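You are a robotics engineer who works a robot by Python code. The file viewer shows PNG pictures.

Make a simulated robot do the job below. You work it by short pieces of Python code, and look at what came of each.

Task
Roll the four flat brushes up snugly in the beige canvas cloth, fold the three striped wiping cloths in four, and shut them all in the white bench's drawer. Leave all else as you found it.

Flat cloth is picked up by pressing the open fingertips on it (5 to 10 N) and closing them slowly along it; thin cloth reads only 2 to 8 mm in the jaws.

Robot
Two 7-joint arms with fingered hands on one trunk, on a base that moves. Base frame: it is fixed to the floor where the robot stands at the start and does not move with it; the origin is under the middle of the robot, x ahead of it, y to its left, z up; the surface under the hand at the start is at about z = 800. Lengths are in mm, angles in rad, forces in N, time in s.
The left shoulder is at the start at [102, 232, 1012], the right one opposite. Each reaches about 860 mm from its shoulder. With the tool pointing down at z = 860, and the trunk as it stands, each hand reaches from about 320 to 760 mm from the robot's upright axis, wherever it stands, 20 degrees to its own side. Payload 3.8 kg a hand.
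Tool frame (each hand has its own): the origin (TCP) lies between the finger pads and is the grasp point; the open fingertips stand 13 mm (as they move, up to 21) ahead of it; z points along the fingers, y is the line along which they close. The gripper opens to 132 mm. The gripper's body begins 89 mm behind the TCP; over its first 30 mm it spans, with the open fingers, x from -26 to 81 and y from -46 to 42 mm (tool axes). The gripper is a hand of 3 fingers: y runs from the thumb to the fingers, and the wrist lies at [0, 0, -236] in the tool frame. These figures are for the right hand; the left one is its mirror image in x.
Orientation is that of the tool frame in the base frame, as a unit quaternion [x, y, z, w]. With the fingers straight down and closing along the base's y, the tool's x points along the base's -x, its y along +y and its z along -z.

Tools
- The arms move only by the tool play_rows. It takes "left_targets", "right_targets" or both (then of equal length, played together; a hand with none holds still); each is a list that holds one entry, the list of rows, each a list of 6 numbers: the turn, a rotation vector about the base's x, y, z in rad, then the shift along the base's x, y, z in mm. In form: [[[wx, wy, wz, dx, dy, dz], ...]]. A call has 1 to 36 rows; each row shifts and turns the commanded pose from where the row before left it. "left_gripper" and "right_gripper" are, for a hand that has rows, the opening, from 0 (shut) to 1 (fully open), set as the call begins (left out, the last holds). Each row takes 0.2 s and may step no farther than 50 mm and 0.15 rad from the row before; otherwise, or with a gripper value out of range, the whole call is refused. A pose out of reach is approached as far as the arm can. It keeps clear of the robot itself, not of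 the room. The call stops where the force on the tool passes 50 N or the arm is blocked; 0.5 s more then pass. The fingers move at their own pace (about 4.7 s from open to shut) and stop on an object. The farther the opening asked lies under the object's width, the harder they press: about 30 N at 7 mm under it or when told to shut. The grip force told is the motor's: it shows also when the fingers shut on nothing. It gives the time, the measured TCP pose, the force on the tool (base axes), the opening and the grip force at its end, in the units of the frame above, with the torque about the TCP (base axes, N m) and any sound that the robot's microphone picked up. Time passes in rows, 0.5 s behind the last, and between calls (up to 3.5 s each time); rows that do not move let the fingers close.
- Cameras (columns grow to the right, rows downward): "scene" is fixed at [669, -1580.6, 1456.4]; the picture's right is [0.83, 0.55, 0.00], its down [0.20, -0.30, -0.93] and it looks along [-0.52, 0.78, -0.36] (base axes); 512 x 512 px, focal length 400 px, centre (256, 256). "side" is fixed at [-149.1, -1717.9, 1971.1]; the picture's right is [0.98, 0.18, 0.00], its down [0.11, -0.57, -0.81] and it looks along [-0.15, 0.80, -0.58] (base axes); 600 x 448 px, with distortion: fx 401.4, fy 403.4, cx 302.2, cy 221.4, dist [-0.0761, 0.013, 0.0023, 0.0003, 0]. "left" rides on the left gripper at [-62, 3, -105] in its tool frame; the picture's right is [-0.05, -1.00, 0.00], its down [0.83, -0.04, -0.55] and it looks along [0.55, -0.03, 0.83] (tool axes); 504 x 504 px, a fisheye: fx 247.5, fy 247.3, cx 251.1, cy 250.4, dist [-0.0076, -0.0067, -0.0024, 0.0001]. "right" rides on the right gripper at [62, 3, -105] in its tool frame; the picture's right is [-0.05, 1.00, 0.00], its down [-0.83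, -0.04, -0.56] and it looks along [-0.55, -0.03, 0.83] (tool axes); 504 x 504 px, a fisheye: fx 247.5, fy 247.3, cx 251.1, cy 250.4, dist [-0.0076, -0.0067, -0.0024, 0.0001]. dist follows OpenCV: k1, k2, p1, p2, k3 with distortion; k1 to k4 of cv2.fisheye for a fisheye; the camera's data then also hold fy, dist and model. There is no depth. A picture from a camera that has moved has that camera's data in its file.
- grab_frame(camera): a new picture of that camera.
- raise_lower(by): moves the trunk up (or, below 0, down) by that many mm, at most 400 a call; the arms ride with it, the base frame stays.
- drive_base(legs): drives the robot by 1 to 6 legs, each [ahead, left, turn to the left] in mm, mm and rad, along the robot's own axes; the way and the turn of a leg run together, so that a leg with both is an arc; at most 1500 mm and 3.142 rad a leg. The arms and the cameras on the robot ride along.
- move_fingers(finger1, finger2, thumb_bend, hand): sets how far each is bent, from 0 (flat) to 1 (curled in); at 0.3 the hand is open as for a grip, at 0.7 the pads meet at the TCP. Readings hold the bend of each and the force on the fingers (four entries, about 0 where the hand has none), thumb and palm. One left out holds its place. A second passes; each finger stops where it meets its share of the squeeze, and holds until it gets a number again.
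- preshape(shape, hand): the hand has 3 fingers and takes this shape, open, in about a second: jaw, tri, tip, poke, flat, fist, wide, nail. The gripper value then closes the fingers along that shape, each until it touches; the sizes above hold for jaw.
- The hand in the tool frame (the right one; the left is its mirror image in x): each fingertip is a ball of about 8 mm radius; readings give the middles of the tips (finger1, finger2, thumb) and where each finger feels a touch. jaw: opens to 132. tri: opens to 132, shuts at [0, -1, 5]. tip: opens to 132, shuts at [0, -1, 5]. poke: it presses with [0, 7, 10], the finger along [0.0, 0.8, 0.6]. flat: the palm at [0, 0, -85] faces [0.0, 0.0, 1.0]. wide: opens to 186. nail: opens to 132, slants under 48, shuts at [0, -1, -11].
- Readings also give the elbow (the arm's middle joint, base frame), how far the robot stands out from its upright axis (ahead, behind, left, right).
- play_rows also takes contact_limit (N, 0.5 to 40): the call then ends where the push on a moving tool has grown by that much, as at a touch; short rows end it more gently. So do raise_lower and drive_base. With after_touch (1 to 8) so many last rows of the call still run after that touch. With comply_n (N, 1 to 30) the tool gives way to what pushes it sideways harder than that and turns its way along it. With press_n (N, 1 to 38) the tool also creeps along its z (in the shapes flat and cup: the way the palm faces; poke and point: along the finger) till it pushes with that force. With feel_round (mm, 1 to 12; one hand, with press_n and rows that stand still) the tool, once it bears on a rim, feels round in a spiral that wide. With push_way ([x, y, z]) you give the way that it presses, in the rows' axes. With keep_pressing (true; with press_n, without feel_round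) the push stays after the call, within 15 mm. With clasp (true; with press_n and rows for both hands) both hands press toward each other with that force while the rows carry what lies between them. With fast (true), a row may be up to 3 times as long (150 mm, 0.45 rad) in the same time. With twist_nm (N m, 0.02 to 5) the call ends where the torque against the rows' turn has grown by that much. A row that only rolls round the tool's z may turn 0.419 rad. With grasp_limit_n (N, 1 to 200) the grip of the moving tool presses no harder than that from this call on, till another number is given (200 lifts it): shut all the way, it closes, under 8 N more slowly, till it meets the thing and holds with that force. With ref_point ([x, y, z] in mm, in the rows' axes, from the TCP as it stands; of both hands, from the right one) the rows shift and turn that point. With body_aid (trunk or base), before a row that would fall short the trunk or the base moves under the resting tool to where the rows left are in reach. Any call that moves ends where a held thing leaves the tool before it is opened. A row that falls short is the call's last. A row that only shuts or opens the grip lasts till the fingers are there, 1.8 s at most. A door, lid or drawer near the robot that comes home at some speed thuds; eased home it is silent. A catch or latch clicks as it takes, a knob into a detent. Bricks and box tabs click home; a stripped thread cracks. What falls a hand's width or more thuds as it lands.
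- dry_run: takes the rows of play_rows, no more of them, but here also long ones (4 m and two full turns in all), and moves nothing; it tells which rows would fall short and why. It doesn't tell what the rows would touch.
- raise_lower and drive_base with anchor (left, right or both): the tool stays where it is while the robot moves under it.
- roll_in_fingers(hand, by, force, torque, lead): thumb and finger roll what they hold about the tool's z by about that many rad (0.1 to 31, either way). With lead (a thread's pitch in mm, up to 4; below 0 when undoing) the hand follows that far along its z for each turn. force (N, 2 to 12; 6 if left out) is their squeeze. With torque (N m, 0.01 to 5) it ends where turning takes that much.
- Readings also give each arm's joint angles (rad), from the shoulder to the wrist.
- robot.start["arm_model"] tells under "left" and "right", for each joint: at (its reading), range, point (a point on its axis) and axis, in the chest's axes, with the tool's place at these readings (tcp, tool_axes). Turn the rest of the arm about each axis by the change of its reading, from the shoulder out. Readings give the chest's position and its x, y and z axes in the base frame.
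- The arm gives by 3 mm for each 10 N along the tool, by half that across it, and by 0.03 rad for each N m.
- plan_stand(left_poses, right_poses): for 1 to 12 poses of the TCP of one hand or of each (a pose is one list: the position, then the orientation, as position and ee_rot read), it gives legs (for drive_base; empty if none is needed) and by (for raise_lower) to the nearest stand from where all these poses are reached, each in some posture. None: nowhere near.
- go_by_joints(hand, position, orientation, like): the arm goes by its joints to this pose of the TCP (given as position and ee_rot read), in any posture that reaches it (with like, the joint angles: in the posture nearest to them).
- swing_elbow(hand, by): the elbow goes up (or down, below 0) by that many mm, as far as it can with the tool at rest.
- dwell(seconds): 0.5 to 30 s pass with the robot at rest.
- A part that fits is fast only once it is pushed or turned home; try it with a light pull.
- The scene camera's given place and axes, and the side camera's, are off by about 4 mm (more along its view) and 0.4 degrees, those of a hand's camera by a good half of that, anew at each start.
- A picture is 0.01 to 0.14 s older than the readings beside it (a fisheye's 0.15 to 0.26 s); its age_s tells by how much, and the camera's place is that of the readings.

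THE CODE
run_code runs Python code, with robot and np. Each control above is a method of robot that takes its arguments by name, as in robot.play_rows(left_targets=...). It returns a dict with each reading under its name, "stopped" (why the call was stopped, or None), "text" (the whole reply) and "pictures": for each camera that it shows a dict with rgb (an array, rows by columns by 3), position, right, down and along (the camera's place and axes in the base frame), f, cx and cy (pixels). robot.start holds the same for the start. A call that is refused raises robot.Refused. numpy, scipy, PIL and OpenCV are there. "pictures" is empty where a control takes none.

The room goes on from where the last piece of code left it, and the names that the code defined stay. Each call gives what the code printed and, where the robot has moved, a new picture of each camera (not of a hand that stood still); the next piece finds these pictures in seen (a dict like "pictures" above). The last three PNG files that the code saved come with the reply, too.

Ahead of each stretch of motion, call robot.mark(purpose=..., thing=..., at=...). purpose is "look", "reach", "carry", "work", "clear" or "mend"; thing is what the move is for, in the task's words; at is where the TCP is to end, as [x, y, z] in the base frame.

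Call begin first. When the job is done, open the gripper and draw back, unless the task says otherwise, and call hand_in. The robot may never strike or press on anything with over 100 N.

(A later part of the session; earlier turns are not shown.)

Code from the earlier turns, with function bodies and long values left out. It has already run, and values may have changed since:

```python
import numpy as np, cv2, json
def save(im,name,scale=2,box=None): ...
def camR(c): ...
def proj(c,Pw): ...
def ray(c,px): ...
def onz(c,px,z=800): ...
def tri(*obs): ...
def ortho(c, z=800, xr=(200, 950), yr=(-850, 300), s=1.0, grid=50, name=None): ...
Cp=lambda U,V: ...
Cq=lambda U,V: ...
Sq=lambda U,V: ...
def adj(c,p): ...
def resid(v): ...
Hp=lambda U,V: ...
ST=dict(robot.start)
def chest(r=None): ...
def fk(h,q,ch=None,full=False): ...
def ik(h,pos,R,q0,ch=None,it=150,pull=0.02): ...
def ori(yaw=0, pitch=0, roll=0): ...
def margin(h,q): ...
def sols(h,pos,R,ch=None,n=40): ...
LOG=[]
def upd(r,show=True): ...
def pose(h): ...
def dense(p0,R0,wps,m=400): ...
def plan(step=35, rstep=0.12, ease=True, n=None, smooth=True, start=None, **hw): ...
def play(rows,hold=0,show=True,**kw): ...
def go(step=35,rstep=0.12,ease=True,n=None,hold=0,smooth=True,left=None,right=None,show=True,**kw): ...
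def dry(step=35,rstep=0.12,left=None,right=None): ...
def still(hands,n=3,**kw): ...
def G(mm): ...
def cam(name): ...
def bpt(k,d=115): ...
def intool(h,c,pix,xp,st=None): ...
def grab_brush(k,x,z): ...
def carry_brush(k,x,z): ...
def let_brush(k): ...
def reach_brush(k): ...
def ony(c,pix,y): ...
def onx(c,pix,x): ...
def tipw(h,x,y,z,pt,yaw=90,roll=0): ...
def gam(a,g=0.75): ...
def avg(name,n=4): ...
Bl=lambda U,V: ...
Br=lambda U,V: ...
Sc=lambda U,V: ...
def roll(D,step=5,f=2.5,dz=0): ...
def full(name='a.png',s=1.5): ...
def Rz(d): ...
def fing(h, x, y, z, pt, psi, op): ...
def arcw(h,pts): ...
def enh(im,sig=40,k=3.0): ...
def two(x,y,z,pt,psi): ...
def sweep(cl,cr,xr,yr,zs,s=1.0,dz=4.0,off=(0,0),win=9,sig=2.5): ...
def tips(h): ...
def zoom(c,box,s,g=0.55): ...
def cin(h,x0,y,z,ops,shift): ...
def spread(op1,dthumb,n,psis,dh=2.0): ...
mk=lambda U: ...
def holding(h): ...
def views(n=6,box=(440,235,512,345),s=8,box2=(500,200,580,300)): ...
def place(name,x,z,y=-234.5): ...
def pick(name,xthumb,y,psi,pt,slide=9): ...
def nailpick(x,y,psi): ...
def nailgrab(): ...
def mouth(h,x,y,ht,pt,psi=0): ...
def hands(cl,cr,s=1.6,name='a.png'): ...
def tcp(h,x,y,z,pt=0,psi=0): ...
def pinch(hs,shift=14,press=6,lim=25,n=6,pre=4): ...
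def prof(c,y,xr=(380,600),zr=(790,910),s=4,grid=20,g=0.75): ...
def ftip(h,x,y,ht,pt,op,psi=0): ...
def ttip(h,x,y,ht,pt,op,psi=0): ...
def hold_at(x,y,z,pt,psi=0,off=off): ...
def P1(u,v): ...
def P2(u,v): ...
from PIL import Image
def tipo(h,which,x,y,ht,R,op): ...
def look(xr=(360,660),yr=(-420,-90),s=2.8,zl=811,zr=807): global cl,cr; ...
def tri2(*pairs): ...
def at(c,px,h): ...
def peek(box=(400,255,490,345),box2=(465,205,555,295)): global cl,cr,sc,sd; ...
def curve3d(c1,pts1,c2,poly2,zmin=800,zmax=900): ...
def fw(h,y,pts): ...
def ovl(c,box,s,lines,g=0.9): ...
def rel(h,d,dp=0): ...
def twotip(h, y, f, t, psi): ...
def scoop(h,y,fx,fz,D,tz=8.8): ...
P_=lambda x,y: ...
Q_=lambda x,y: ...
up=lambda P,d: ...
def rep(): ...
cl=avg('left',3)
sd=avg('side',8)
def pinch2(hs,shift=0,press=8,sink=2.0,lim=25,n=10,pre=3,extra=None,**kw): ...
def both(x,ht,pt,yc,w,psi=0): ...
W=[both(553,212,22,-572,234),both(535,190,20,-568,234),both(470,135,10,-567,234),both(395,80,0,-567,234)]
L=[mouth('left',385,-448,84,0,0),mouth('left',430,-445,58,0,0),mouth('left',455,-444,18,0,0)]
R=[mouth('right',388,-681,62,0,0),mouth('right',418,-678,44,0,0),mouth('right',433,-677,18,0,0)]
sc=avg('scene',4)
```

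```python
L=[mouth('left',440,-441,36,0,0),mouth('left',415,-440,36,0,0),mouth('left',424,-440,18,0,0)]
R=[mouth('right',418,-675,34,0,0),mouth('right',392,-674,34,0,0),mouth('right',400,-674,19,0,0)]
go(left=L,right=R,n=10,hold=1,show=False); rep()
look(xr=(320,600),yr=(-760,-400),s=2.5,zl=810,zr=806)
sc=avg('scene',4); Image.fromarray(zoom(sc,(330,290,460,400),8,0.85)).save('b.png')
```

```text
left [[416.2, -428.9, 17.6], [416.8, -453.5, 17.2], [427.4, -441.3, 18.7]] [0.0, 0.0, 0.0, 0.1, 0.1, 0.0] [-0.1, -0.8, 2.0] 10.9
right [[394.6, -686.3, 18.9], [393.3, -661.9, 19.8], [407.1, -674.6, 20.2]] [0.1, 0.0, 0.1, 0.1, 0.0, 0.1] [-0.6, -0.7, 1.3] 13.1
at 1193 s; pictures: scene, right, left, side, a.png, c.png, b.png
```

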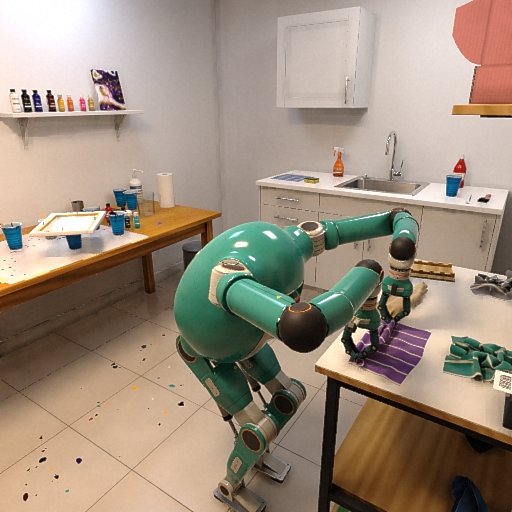

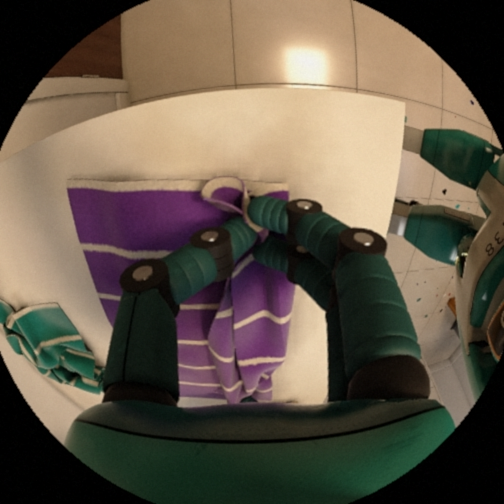

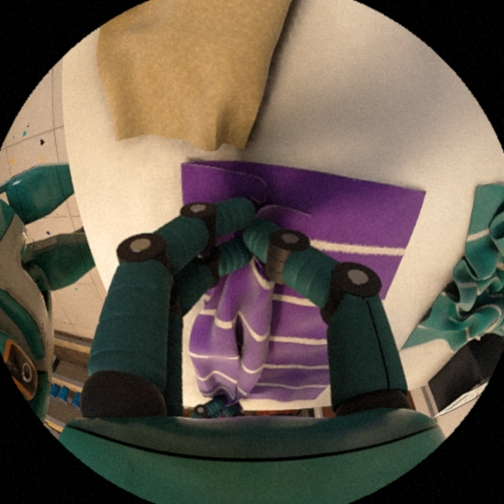

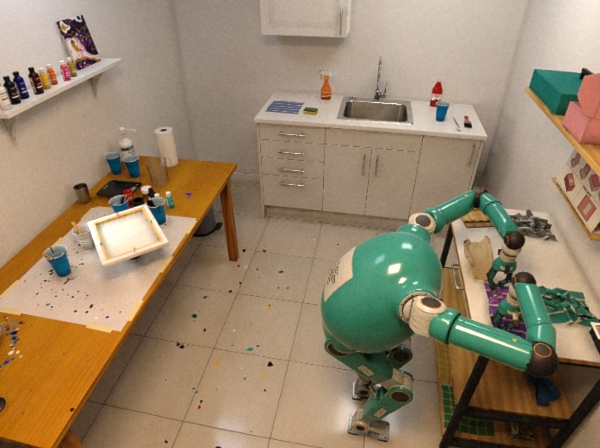

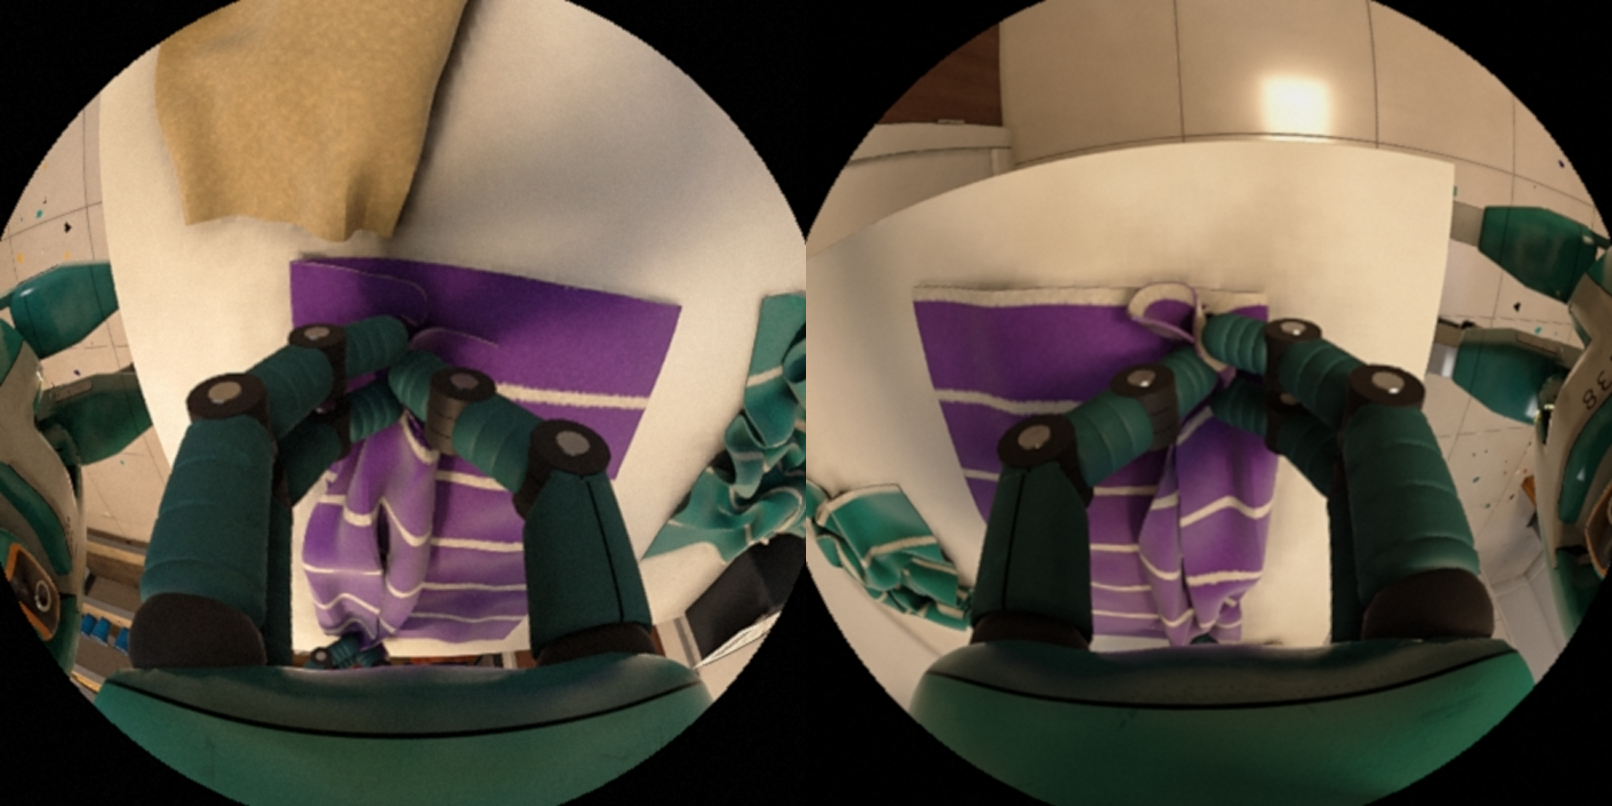

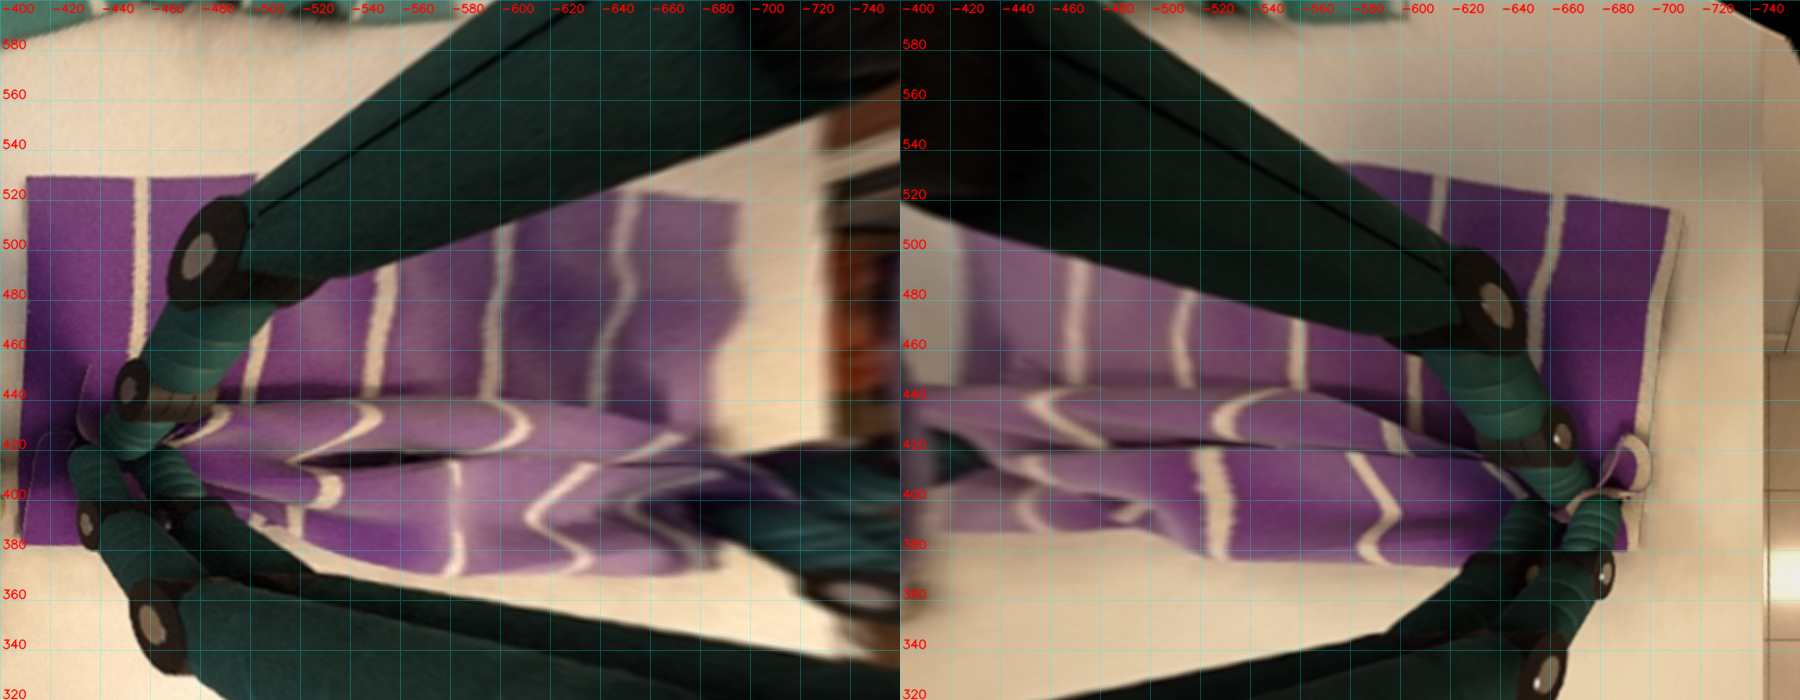

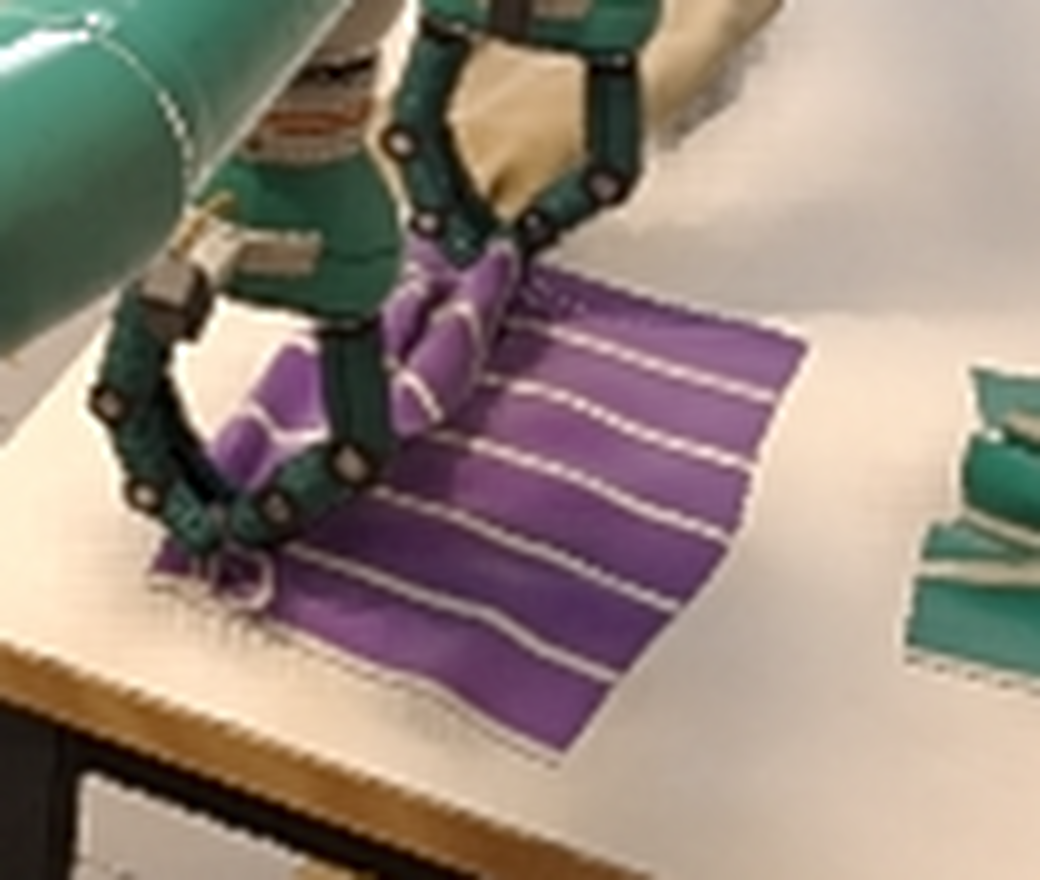

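```python
rep()
look((330,620),(-780,-340),2,808,804)
peek((330,290,460,400),(300,120,520,300))
```

```text
left [[416.2, -428.9, 17.6], [416.8, -453.5, 17.2], [427.4, -441.3, 18.7]] [0.0, 0.0, 0.0, 0.1, 0.1, 0.0] [-0.1, -0.8, 2.0] 10.9
right [[394.6, -686.3, 18.9], [393.3, -661.9, 19.8], [407.1, -674.6, 20.2]] [0.1, 0.0, 0.1, 0.1, 0.0, 0.1] [-0.6, -0.7, 1.3] 13.1
<lambda> (P, d)
at 1193 s; pictures: c.png, a.png
```

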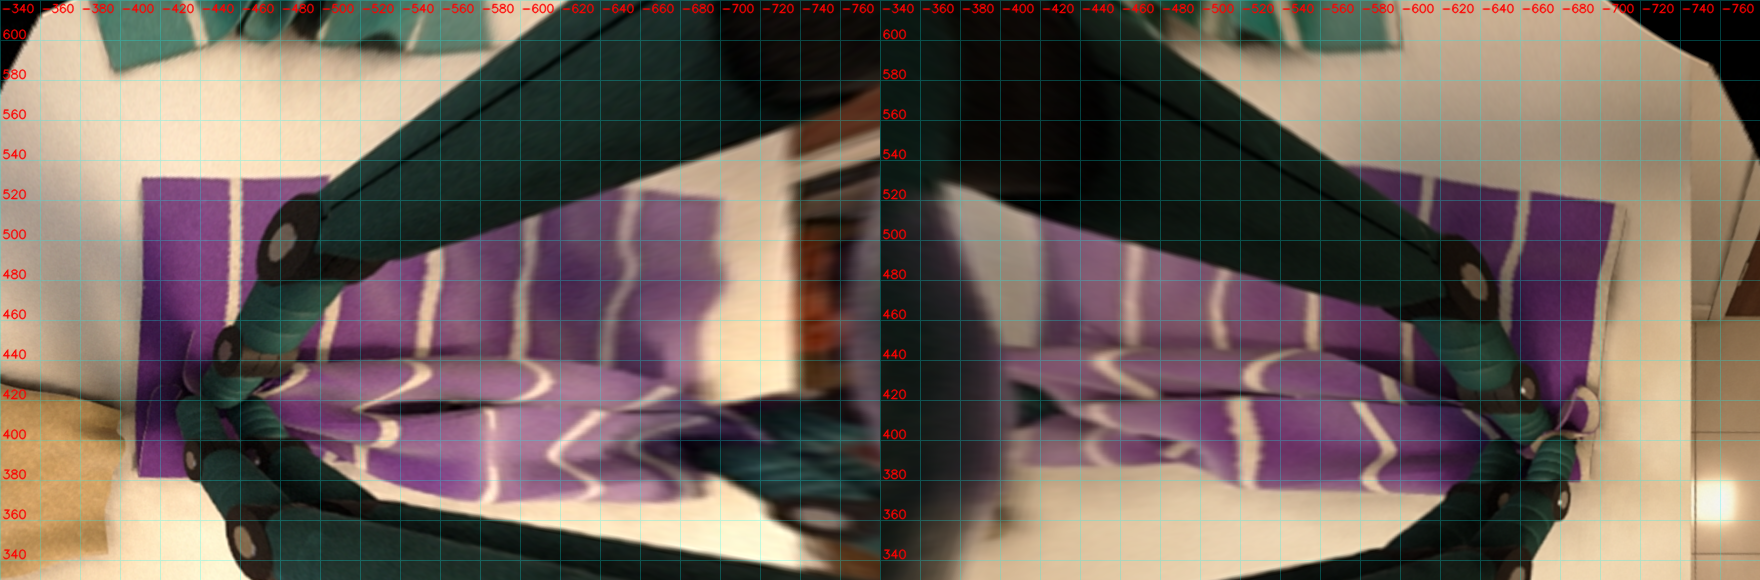

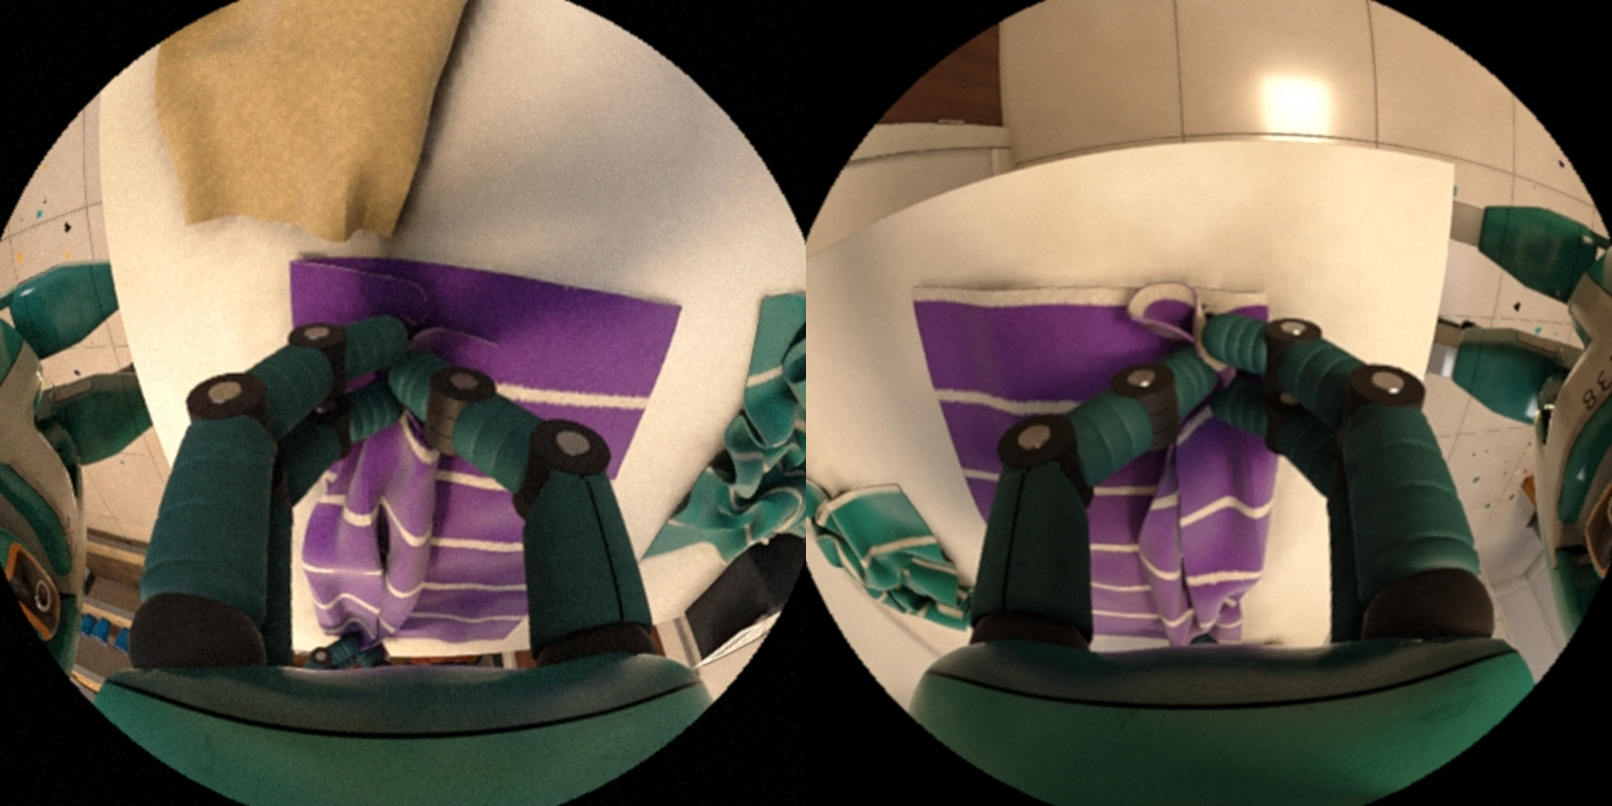

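```python
print(ST.keys())
print(pose('left'),pose('right'))
print(G(0),G(66),G(132))
print(LOG[-1]['text'] if isinstance(LOG[-1],dict) else LOG[-1])
```

```text
dict_keys(['stopped', 'text', 'clock', 'left_position', 'left_ee_rot', 'left_force', 'left_wrist_torque', 'left_opening', 'left_grasp_force', 'left_shape', 'left_bend', 'left_finger forces', 'left_fingertips', 'left_joint angles', 'left_elbow', 'right_position', 'right_ee_rot', 'right_force', 'right_wrist_torque', 'right_opening', 'right_grasp_force', 'right_shape', 'right_bend', 'right_finger forces', 'right_fingertips', 'right_joint angles', 'right_elbow', 'trunk travel left (down, up)', 'robot x, y, heading', 'stands out', 'chest position', 'chest axes', 'pictures', 'arm_model', "left joints allow a turn about the tool's z of", 'left_mean force', 'left_touch', 'right_mean force', 'stopped in row 5 (left hand)', "right joints allow a turn about the tool's z of", 'right_touch', 'right_still pressing with', 'stopped in row 3 (left hand)', 'stopped in row 4 (right hand)', 'stopped in row 3 (right hand)', 'stopped in row 2 (right hand)', 'left_still pressing with', 'stopped in row 6 (left hand)', 'stopped in row 6 (right hand)', 'stopped in row 4 (left hand)', 'stopped in row 9 (right hand)'])
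(array([ 421.1, -441.3,  829.4]), array([[ 1.41341556e-03, -9.99999001e-01, -3.99552102e-06],
       [-9.99983019e-01, -1.41341556e-03,  5.65366224e-03],
       [-5.65366224e-03, -3.99552102e-06, -9.99984018e-01]])) (array([ 400.3, -674.5,  826.2]), array([[-3.00089126e-06, -9.99990997e-01, -4.24326025e-03],
       [-9.99999000e-01, -3.00089126e-06,  1.41442008e-03],
       [-1.41442008e-03,  4.24326025e-03, -9.99989997e-01]]))
0.0 0.5 1.0
clock: 1193.0
left_position: [421.1, -441.3, 829.4]
left_ee_rot: [0.708, -0.707, -0.002, -0.002]
left_force: [-0.1, -0.8, 2.0]
left_wrist_torque: [0.01, 0.0, 0.0]
left_opening: 0.0
left_grasp_force: 24.7
left_shape: jaw
left_bend: [0.7, 0.7, 0.7]
left_finger forces: [0.0, 0.0, 0.0, 0.1, 0.1, 0.0]
left_fingertips: [[-12.4, 7.9, 5.3], [12.2, 7.3, 5.5], [0.0, -3.3, 4.1]]
left_joint angles: [2.094, 1.251, -1.271, 2.143, -1.377, 1.569, 1.372]
left_elbow: [334.0, -155.8, 1062.3]
right_position: [400.3, -674.5, 826.2]
right_ee_rot: [0.707, -0.707, -0.002, 0.001]
right_force: [-0.6, -0.7, 1.3]
right_wrist_torque: [0.15, -0.05, -0.03]
right_opening: 1.4
right_grasp_force: 24.9
right_shape: jaw
right_bend: [0.71, 0.71, 0.71]
right_finger forces: [0.1, 0.0, 0.1, 0.1, 0.0, 0.1]
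right_fingertips: [[11.8, 5.7, 4.6], [-12.6, 7.0, 3.7], [0.1, -6.8, 3.3]]
right_joint angles: [2.107, 1.038, -1.241, 2.131, 1.742, -1.59, -1.567]
right_elbow: [373.0, -972.1, 1051.0]
left joints allow a turn about the tool's z of: [4.363, -1.571]
right joints allow a turn about the tool's z of: [4.538, -1.396]
trunk travel left (down, up): [-300.0, 182.0]
robot x, y, heading: [-18.8, -591.6, 0.001]
stands out: [490.0, 290.0, 500.0, 440.0]
chest position: [39.8, -592.4, 1001.6]
chest axes: [[0.8432, 0.0012, -0.5377], [-0.0013, 1.0, 0.0001], [0.5377, 0.0006, 0.8432]]
at 1193 s; pictures: none, as the robot has not moved
```

```python
robot.mark(purpose="work",thing="purple striped wiping cloth",at=[455,-560,820])
still(['left','right'],4,press_n=4,show=False)
rep()
n=16
rows={}
for h,s in(('left',43),('right',43)):
    r=np.zeros((n+1,6)); r[:n,3]=s/n; rows[h]=r
play(rows,press_n=4,left_gripper=G(84),right_gripper=G(84))
rep()
look((330,620),(-780,-340),2,808,804)
```

```text
left [[416.0, -428.5, 16.0], [416.6, -453.1, 15.6], [427.2, -440.9, 17.1]] [0.0, 0.0, 0.0, 0.1, 0.0, 0.0] [-0.5, -1.0, 2.4] 10.9
right [[394.6, -686.0, 17.9], [393.3, -661.6, 18.8], [407.1, -674.3, 19.2]] [0.0, 0.1, 0.0, 0.0, 0.1, 0.0] [-0.6, -0.6, 2.7] 13.1
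t=1197.9 stop=None
 l p=[463.3, -440.8, 820.5] F=[-1.0, 0.6, 4.1] open=84.7 g=0.0
 r p=[442.6, -674.1, 816.2] F=[-1.5, -0.8, 4.9] open=84.8 g=7.7
left [[415.0, -429.2, 8.5], [416.4, -453.6, 9.1], [516.9, -440.8, 10.2]] [0.1, 0.0, 0.0, 0.1, 0.0, 0.1] [-1.0, 0.6, 4.1] 101.2
right [[392.5, -685.8, 8.6], [392.2, -662.6, 9.1], [493.0, -674.7, 8.7]] [0.0, 0.1, 0.0, 0.0, 0.0, 0.0] [-1.5, -0.8, 4.9] 100.6
at 1198 s; pictures: scene, right, left, side, a.png, c.png
```

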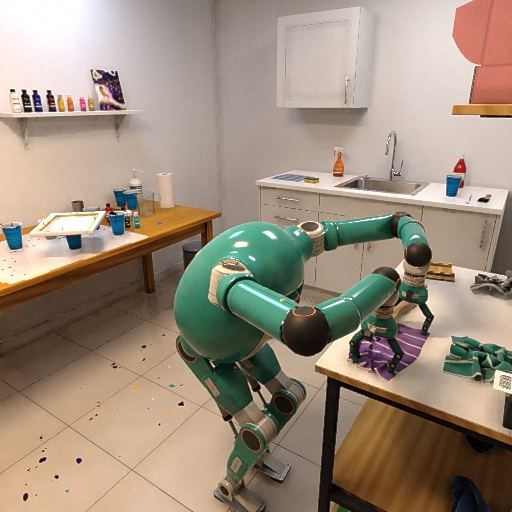

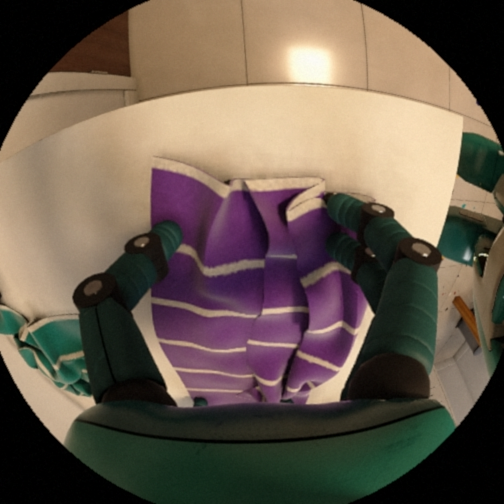

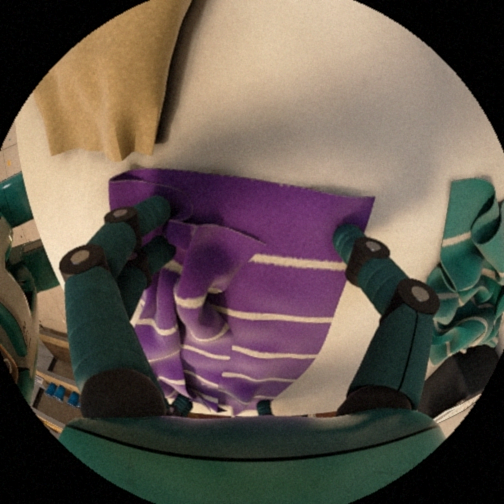

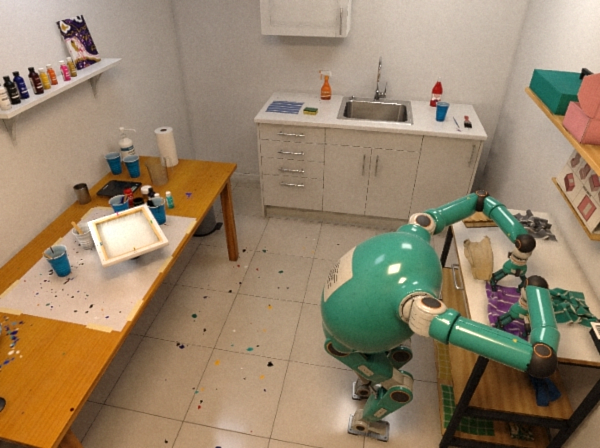

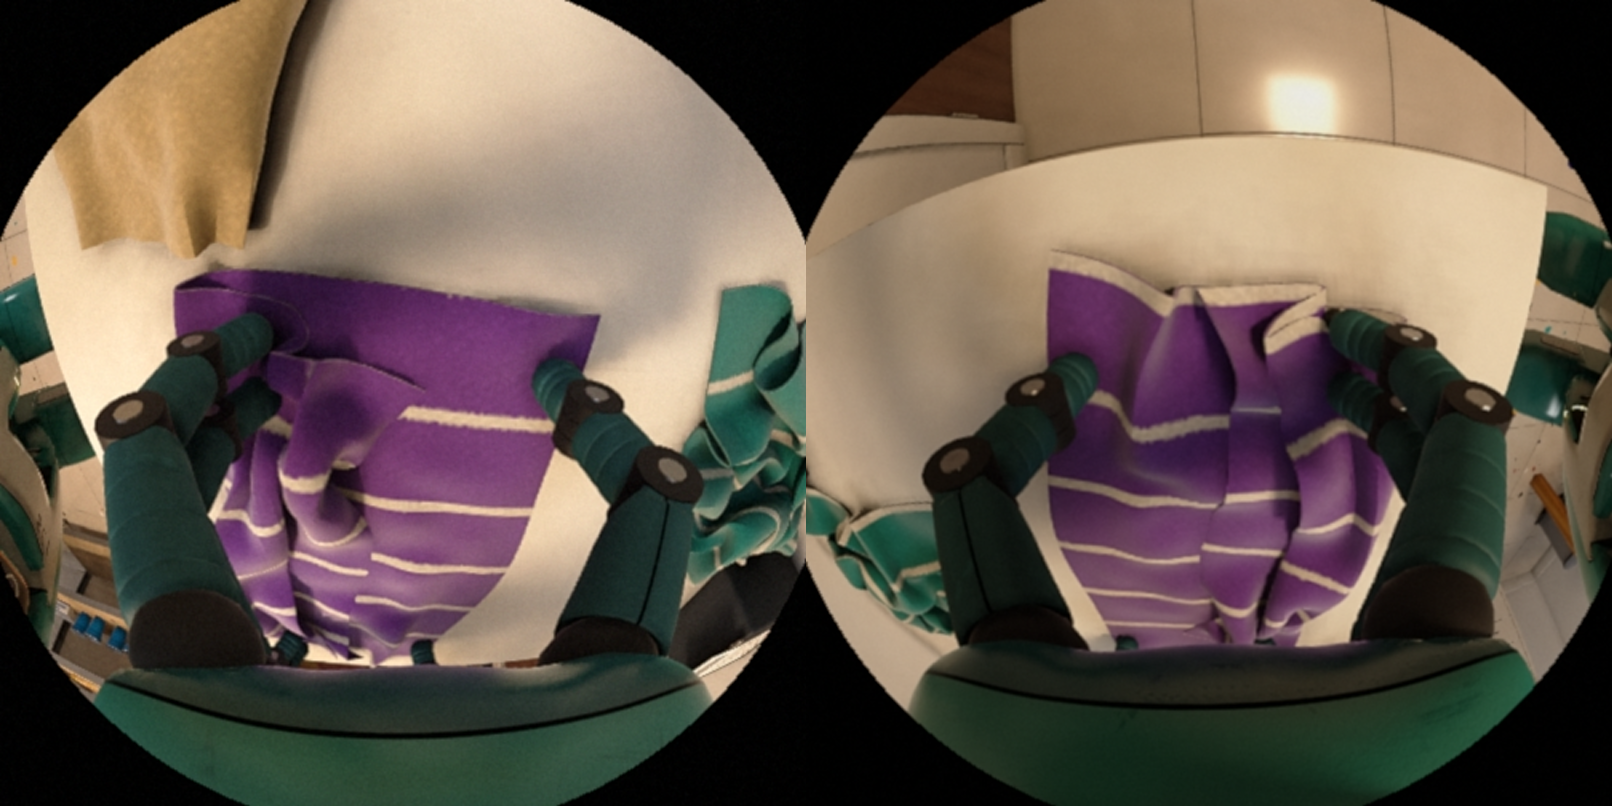

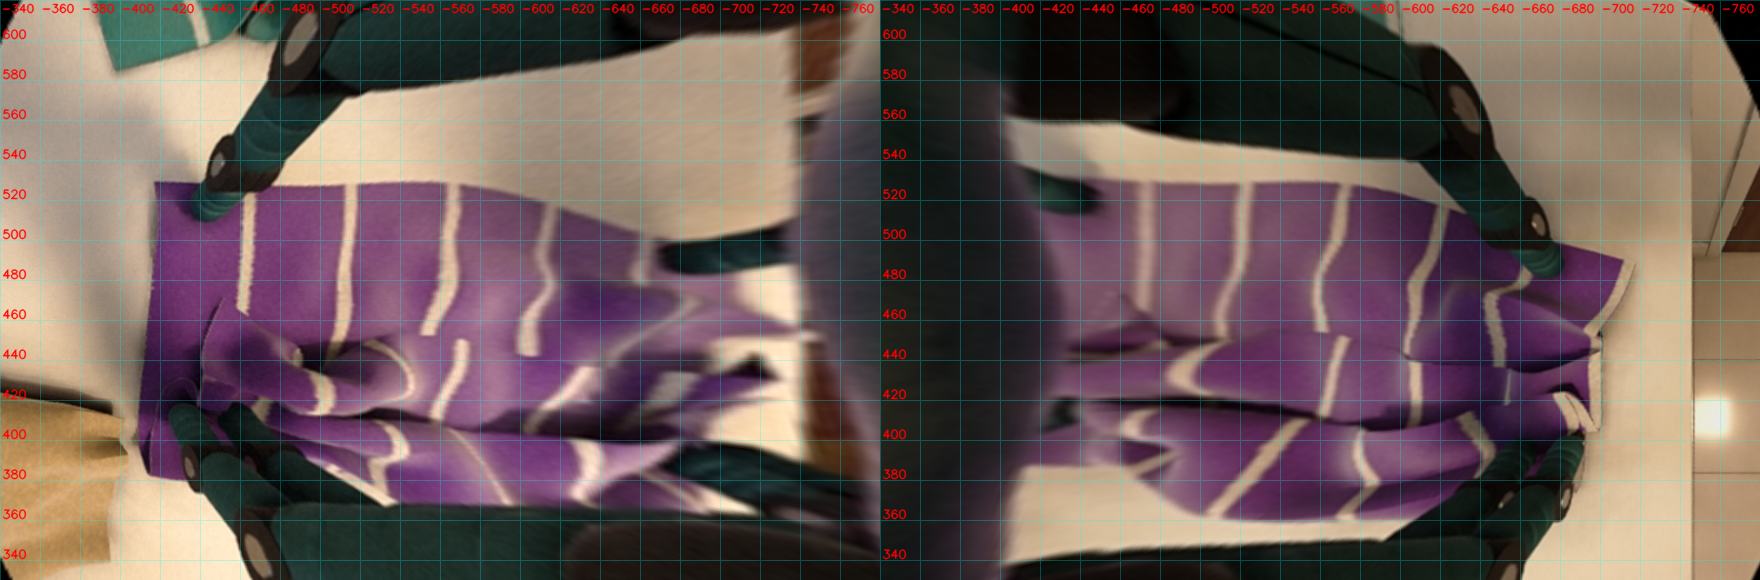

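```python
robot.mark(purpose="reach",thing="purple striped wiping cloth",at=[400,-560,880])
L=pose('left');R_=pose('right')
go(left=[up(L,22),mouth('left',405,-445,75,0)],right=[up(R_,22),mouth('right',400,-668,75,0)],step=25,left_gripper=G(70),right_gripper=G(70))
rep()
look((330,620),(-780,-340),2,810,806)
peek((330,290,460,400),(440,230,580,360))
```

```text
t=1199.2 stop=stopped in row 3 (right hand): the held thing left the tool; the commanded pose is now the measured one
 l p=[457.2, -441.1, 857.0] F=[-0.4, 0.2, 0.9] open=70.7 g=0.1
 r p=[438.5, -673.8, 852.2] F=[-0.2, -1.0, -0.4] open=68.7 g=0.2
left [[416.8, -429.2, 45.1], [418.9, -452.5, 45.2], [506.4, -441.0, 46.7]] [0.0, 0.0, 0.1, 0.0, 0.0, 0.0] [-0.4, 0.2, 0.9] 88.5
right [[396.9, -685.3, 44.2], [397.0, -662.0, 44.8], [481.7, -674.6, 44.6]] [0.1, 0.0, 0.1, 0.1, 0.0, 0.0] [-0.2, -1.0, -0.4] 84.8
at 1199 s; pictures: scene, right, left, side, c.png, a.png
```

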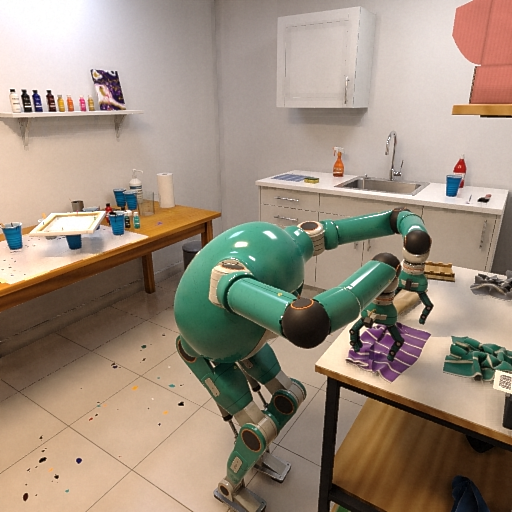

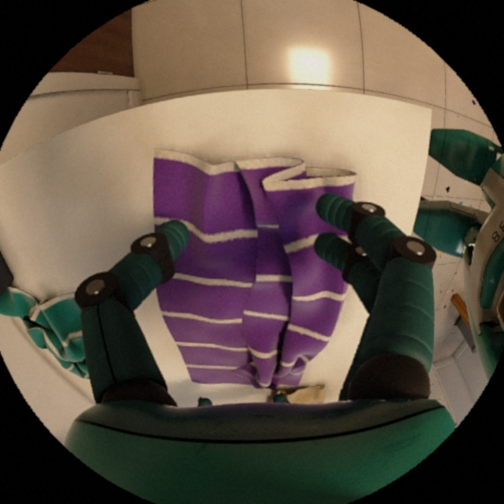

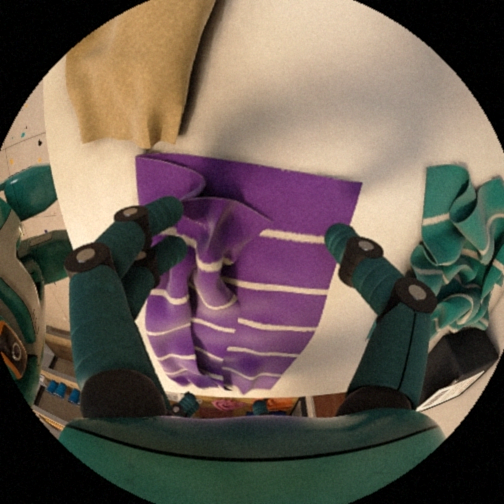

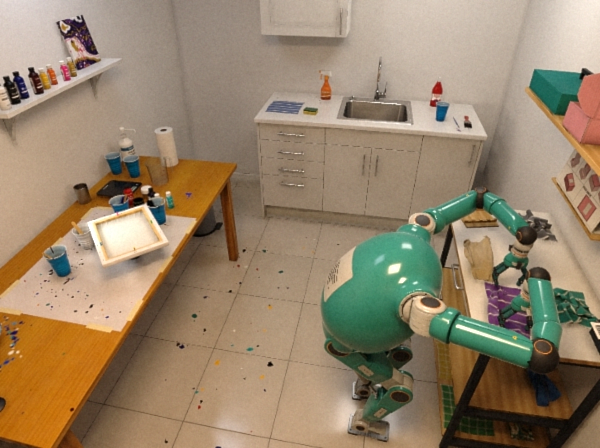

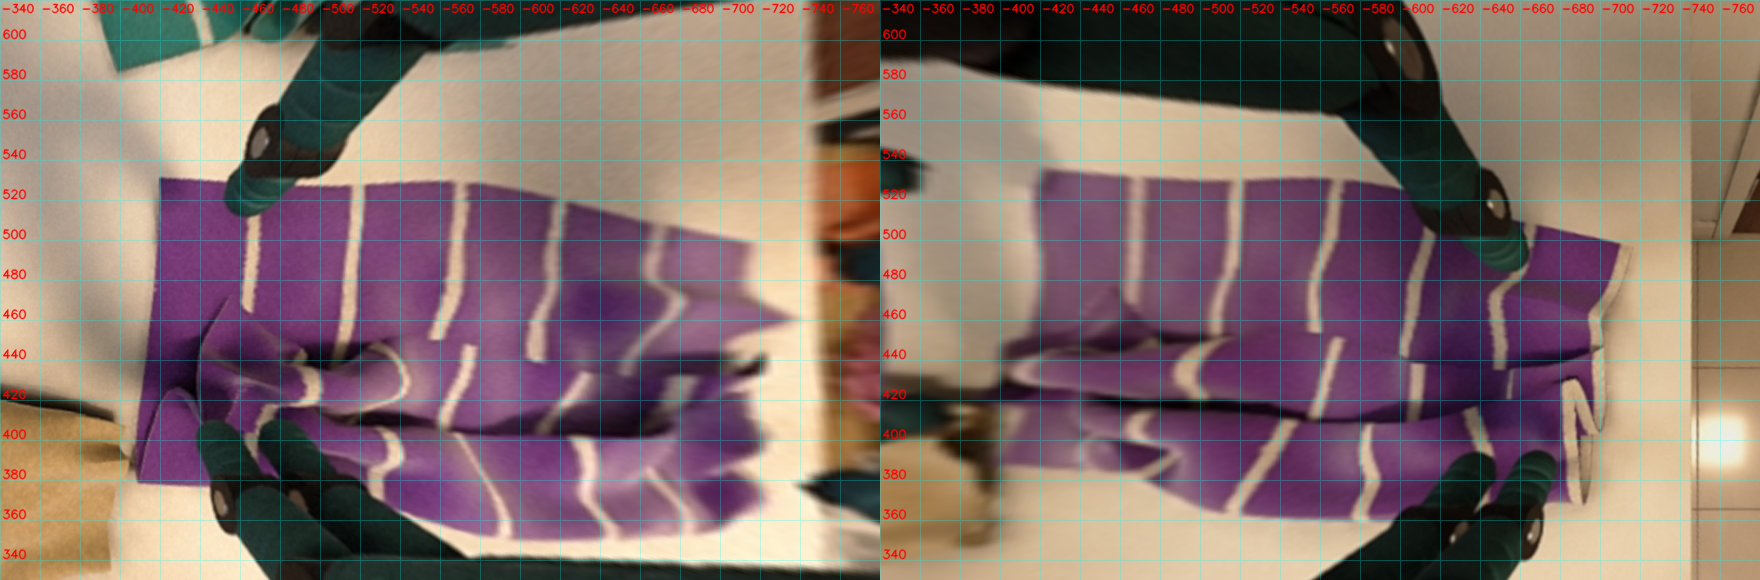

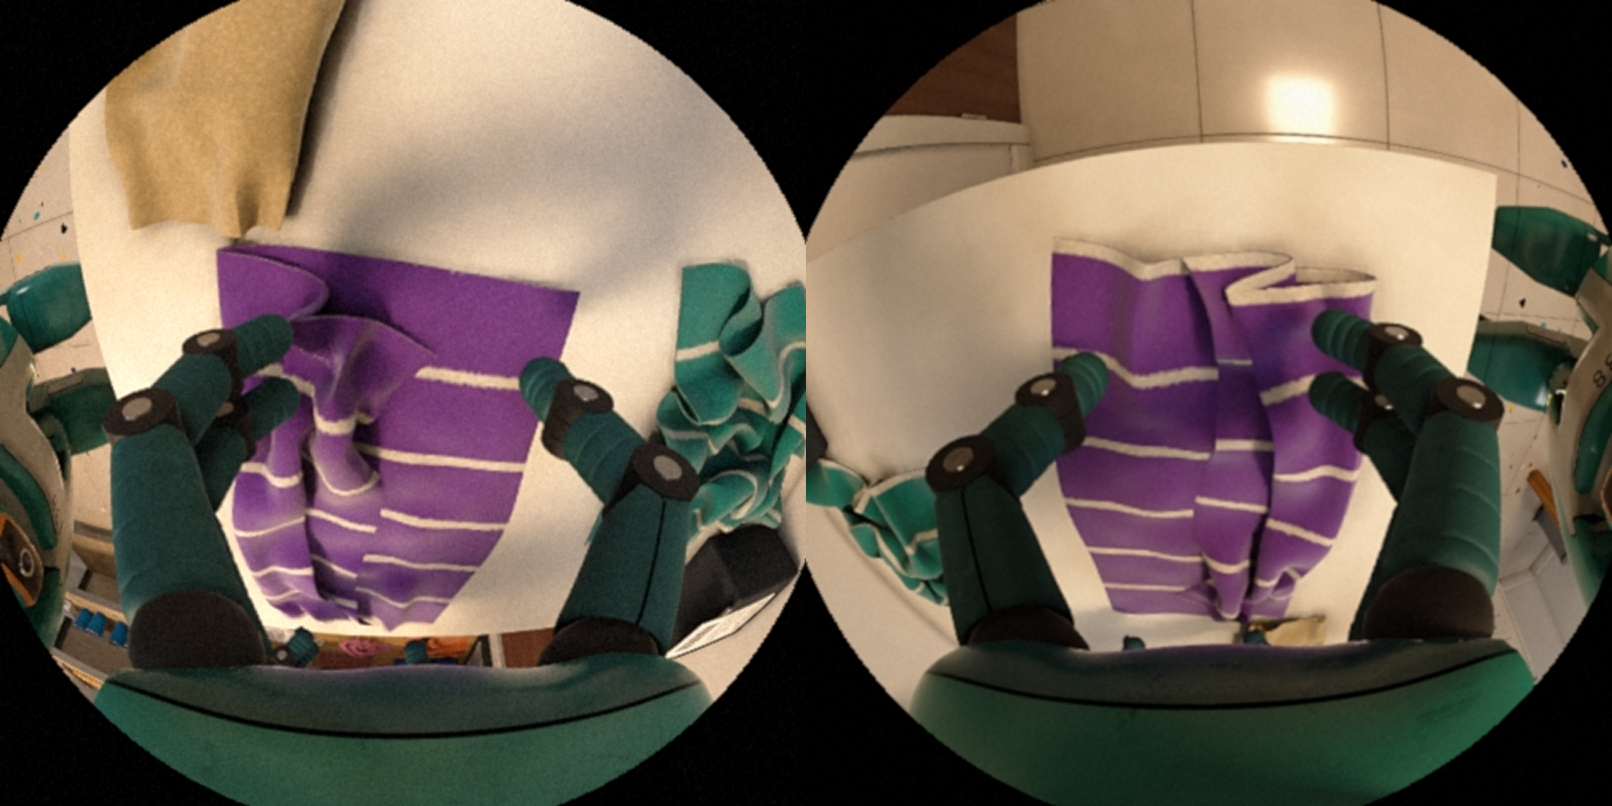

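```python
cl=avg('left',5); cr=avg('right',5)
a=zoom(cl,(120,130,320,330),5,0.7); b=zoom(cr,(170,120,370,320),5,0.7)
Image.fromarray(np.hstack([a,b])).save('a.png')
sc=avg('scene',4)
Image.fromarray(zoom(sc,(335,300,445,390),10,0.8)).save('b.png')
print(cl['position'],cr['position'])
```

```text
[ 453.6 -378.7  962.5] [ 434.9 -735.8  956.2]
at 1199 s; pictures: a.png, b.png
```

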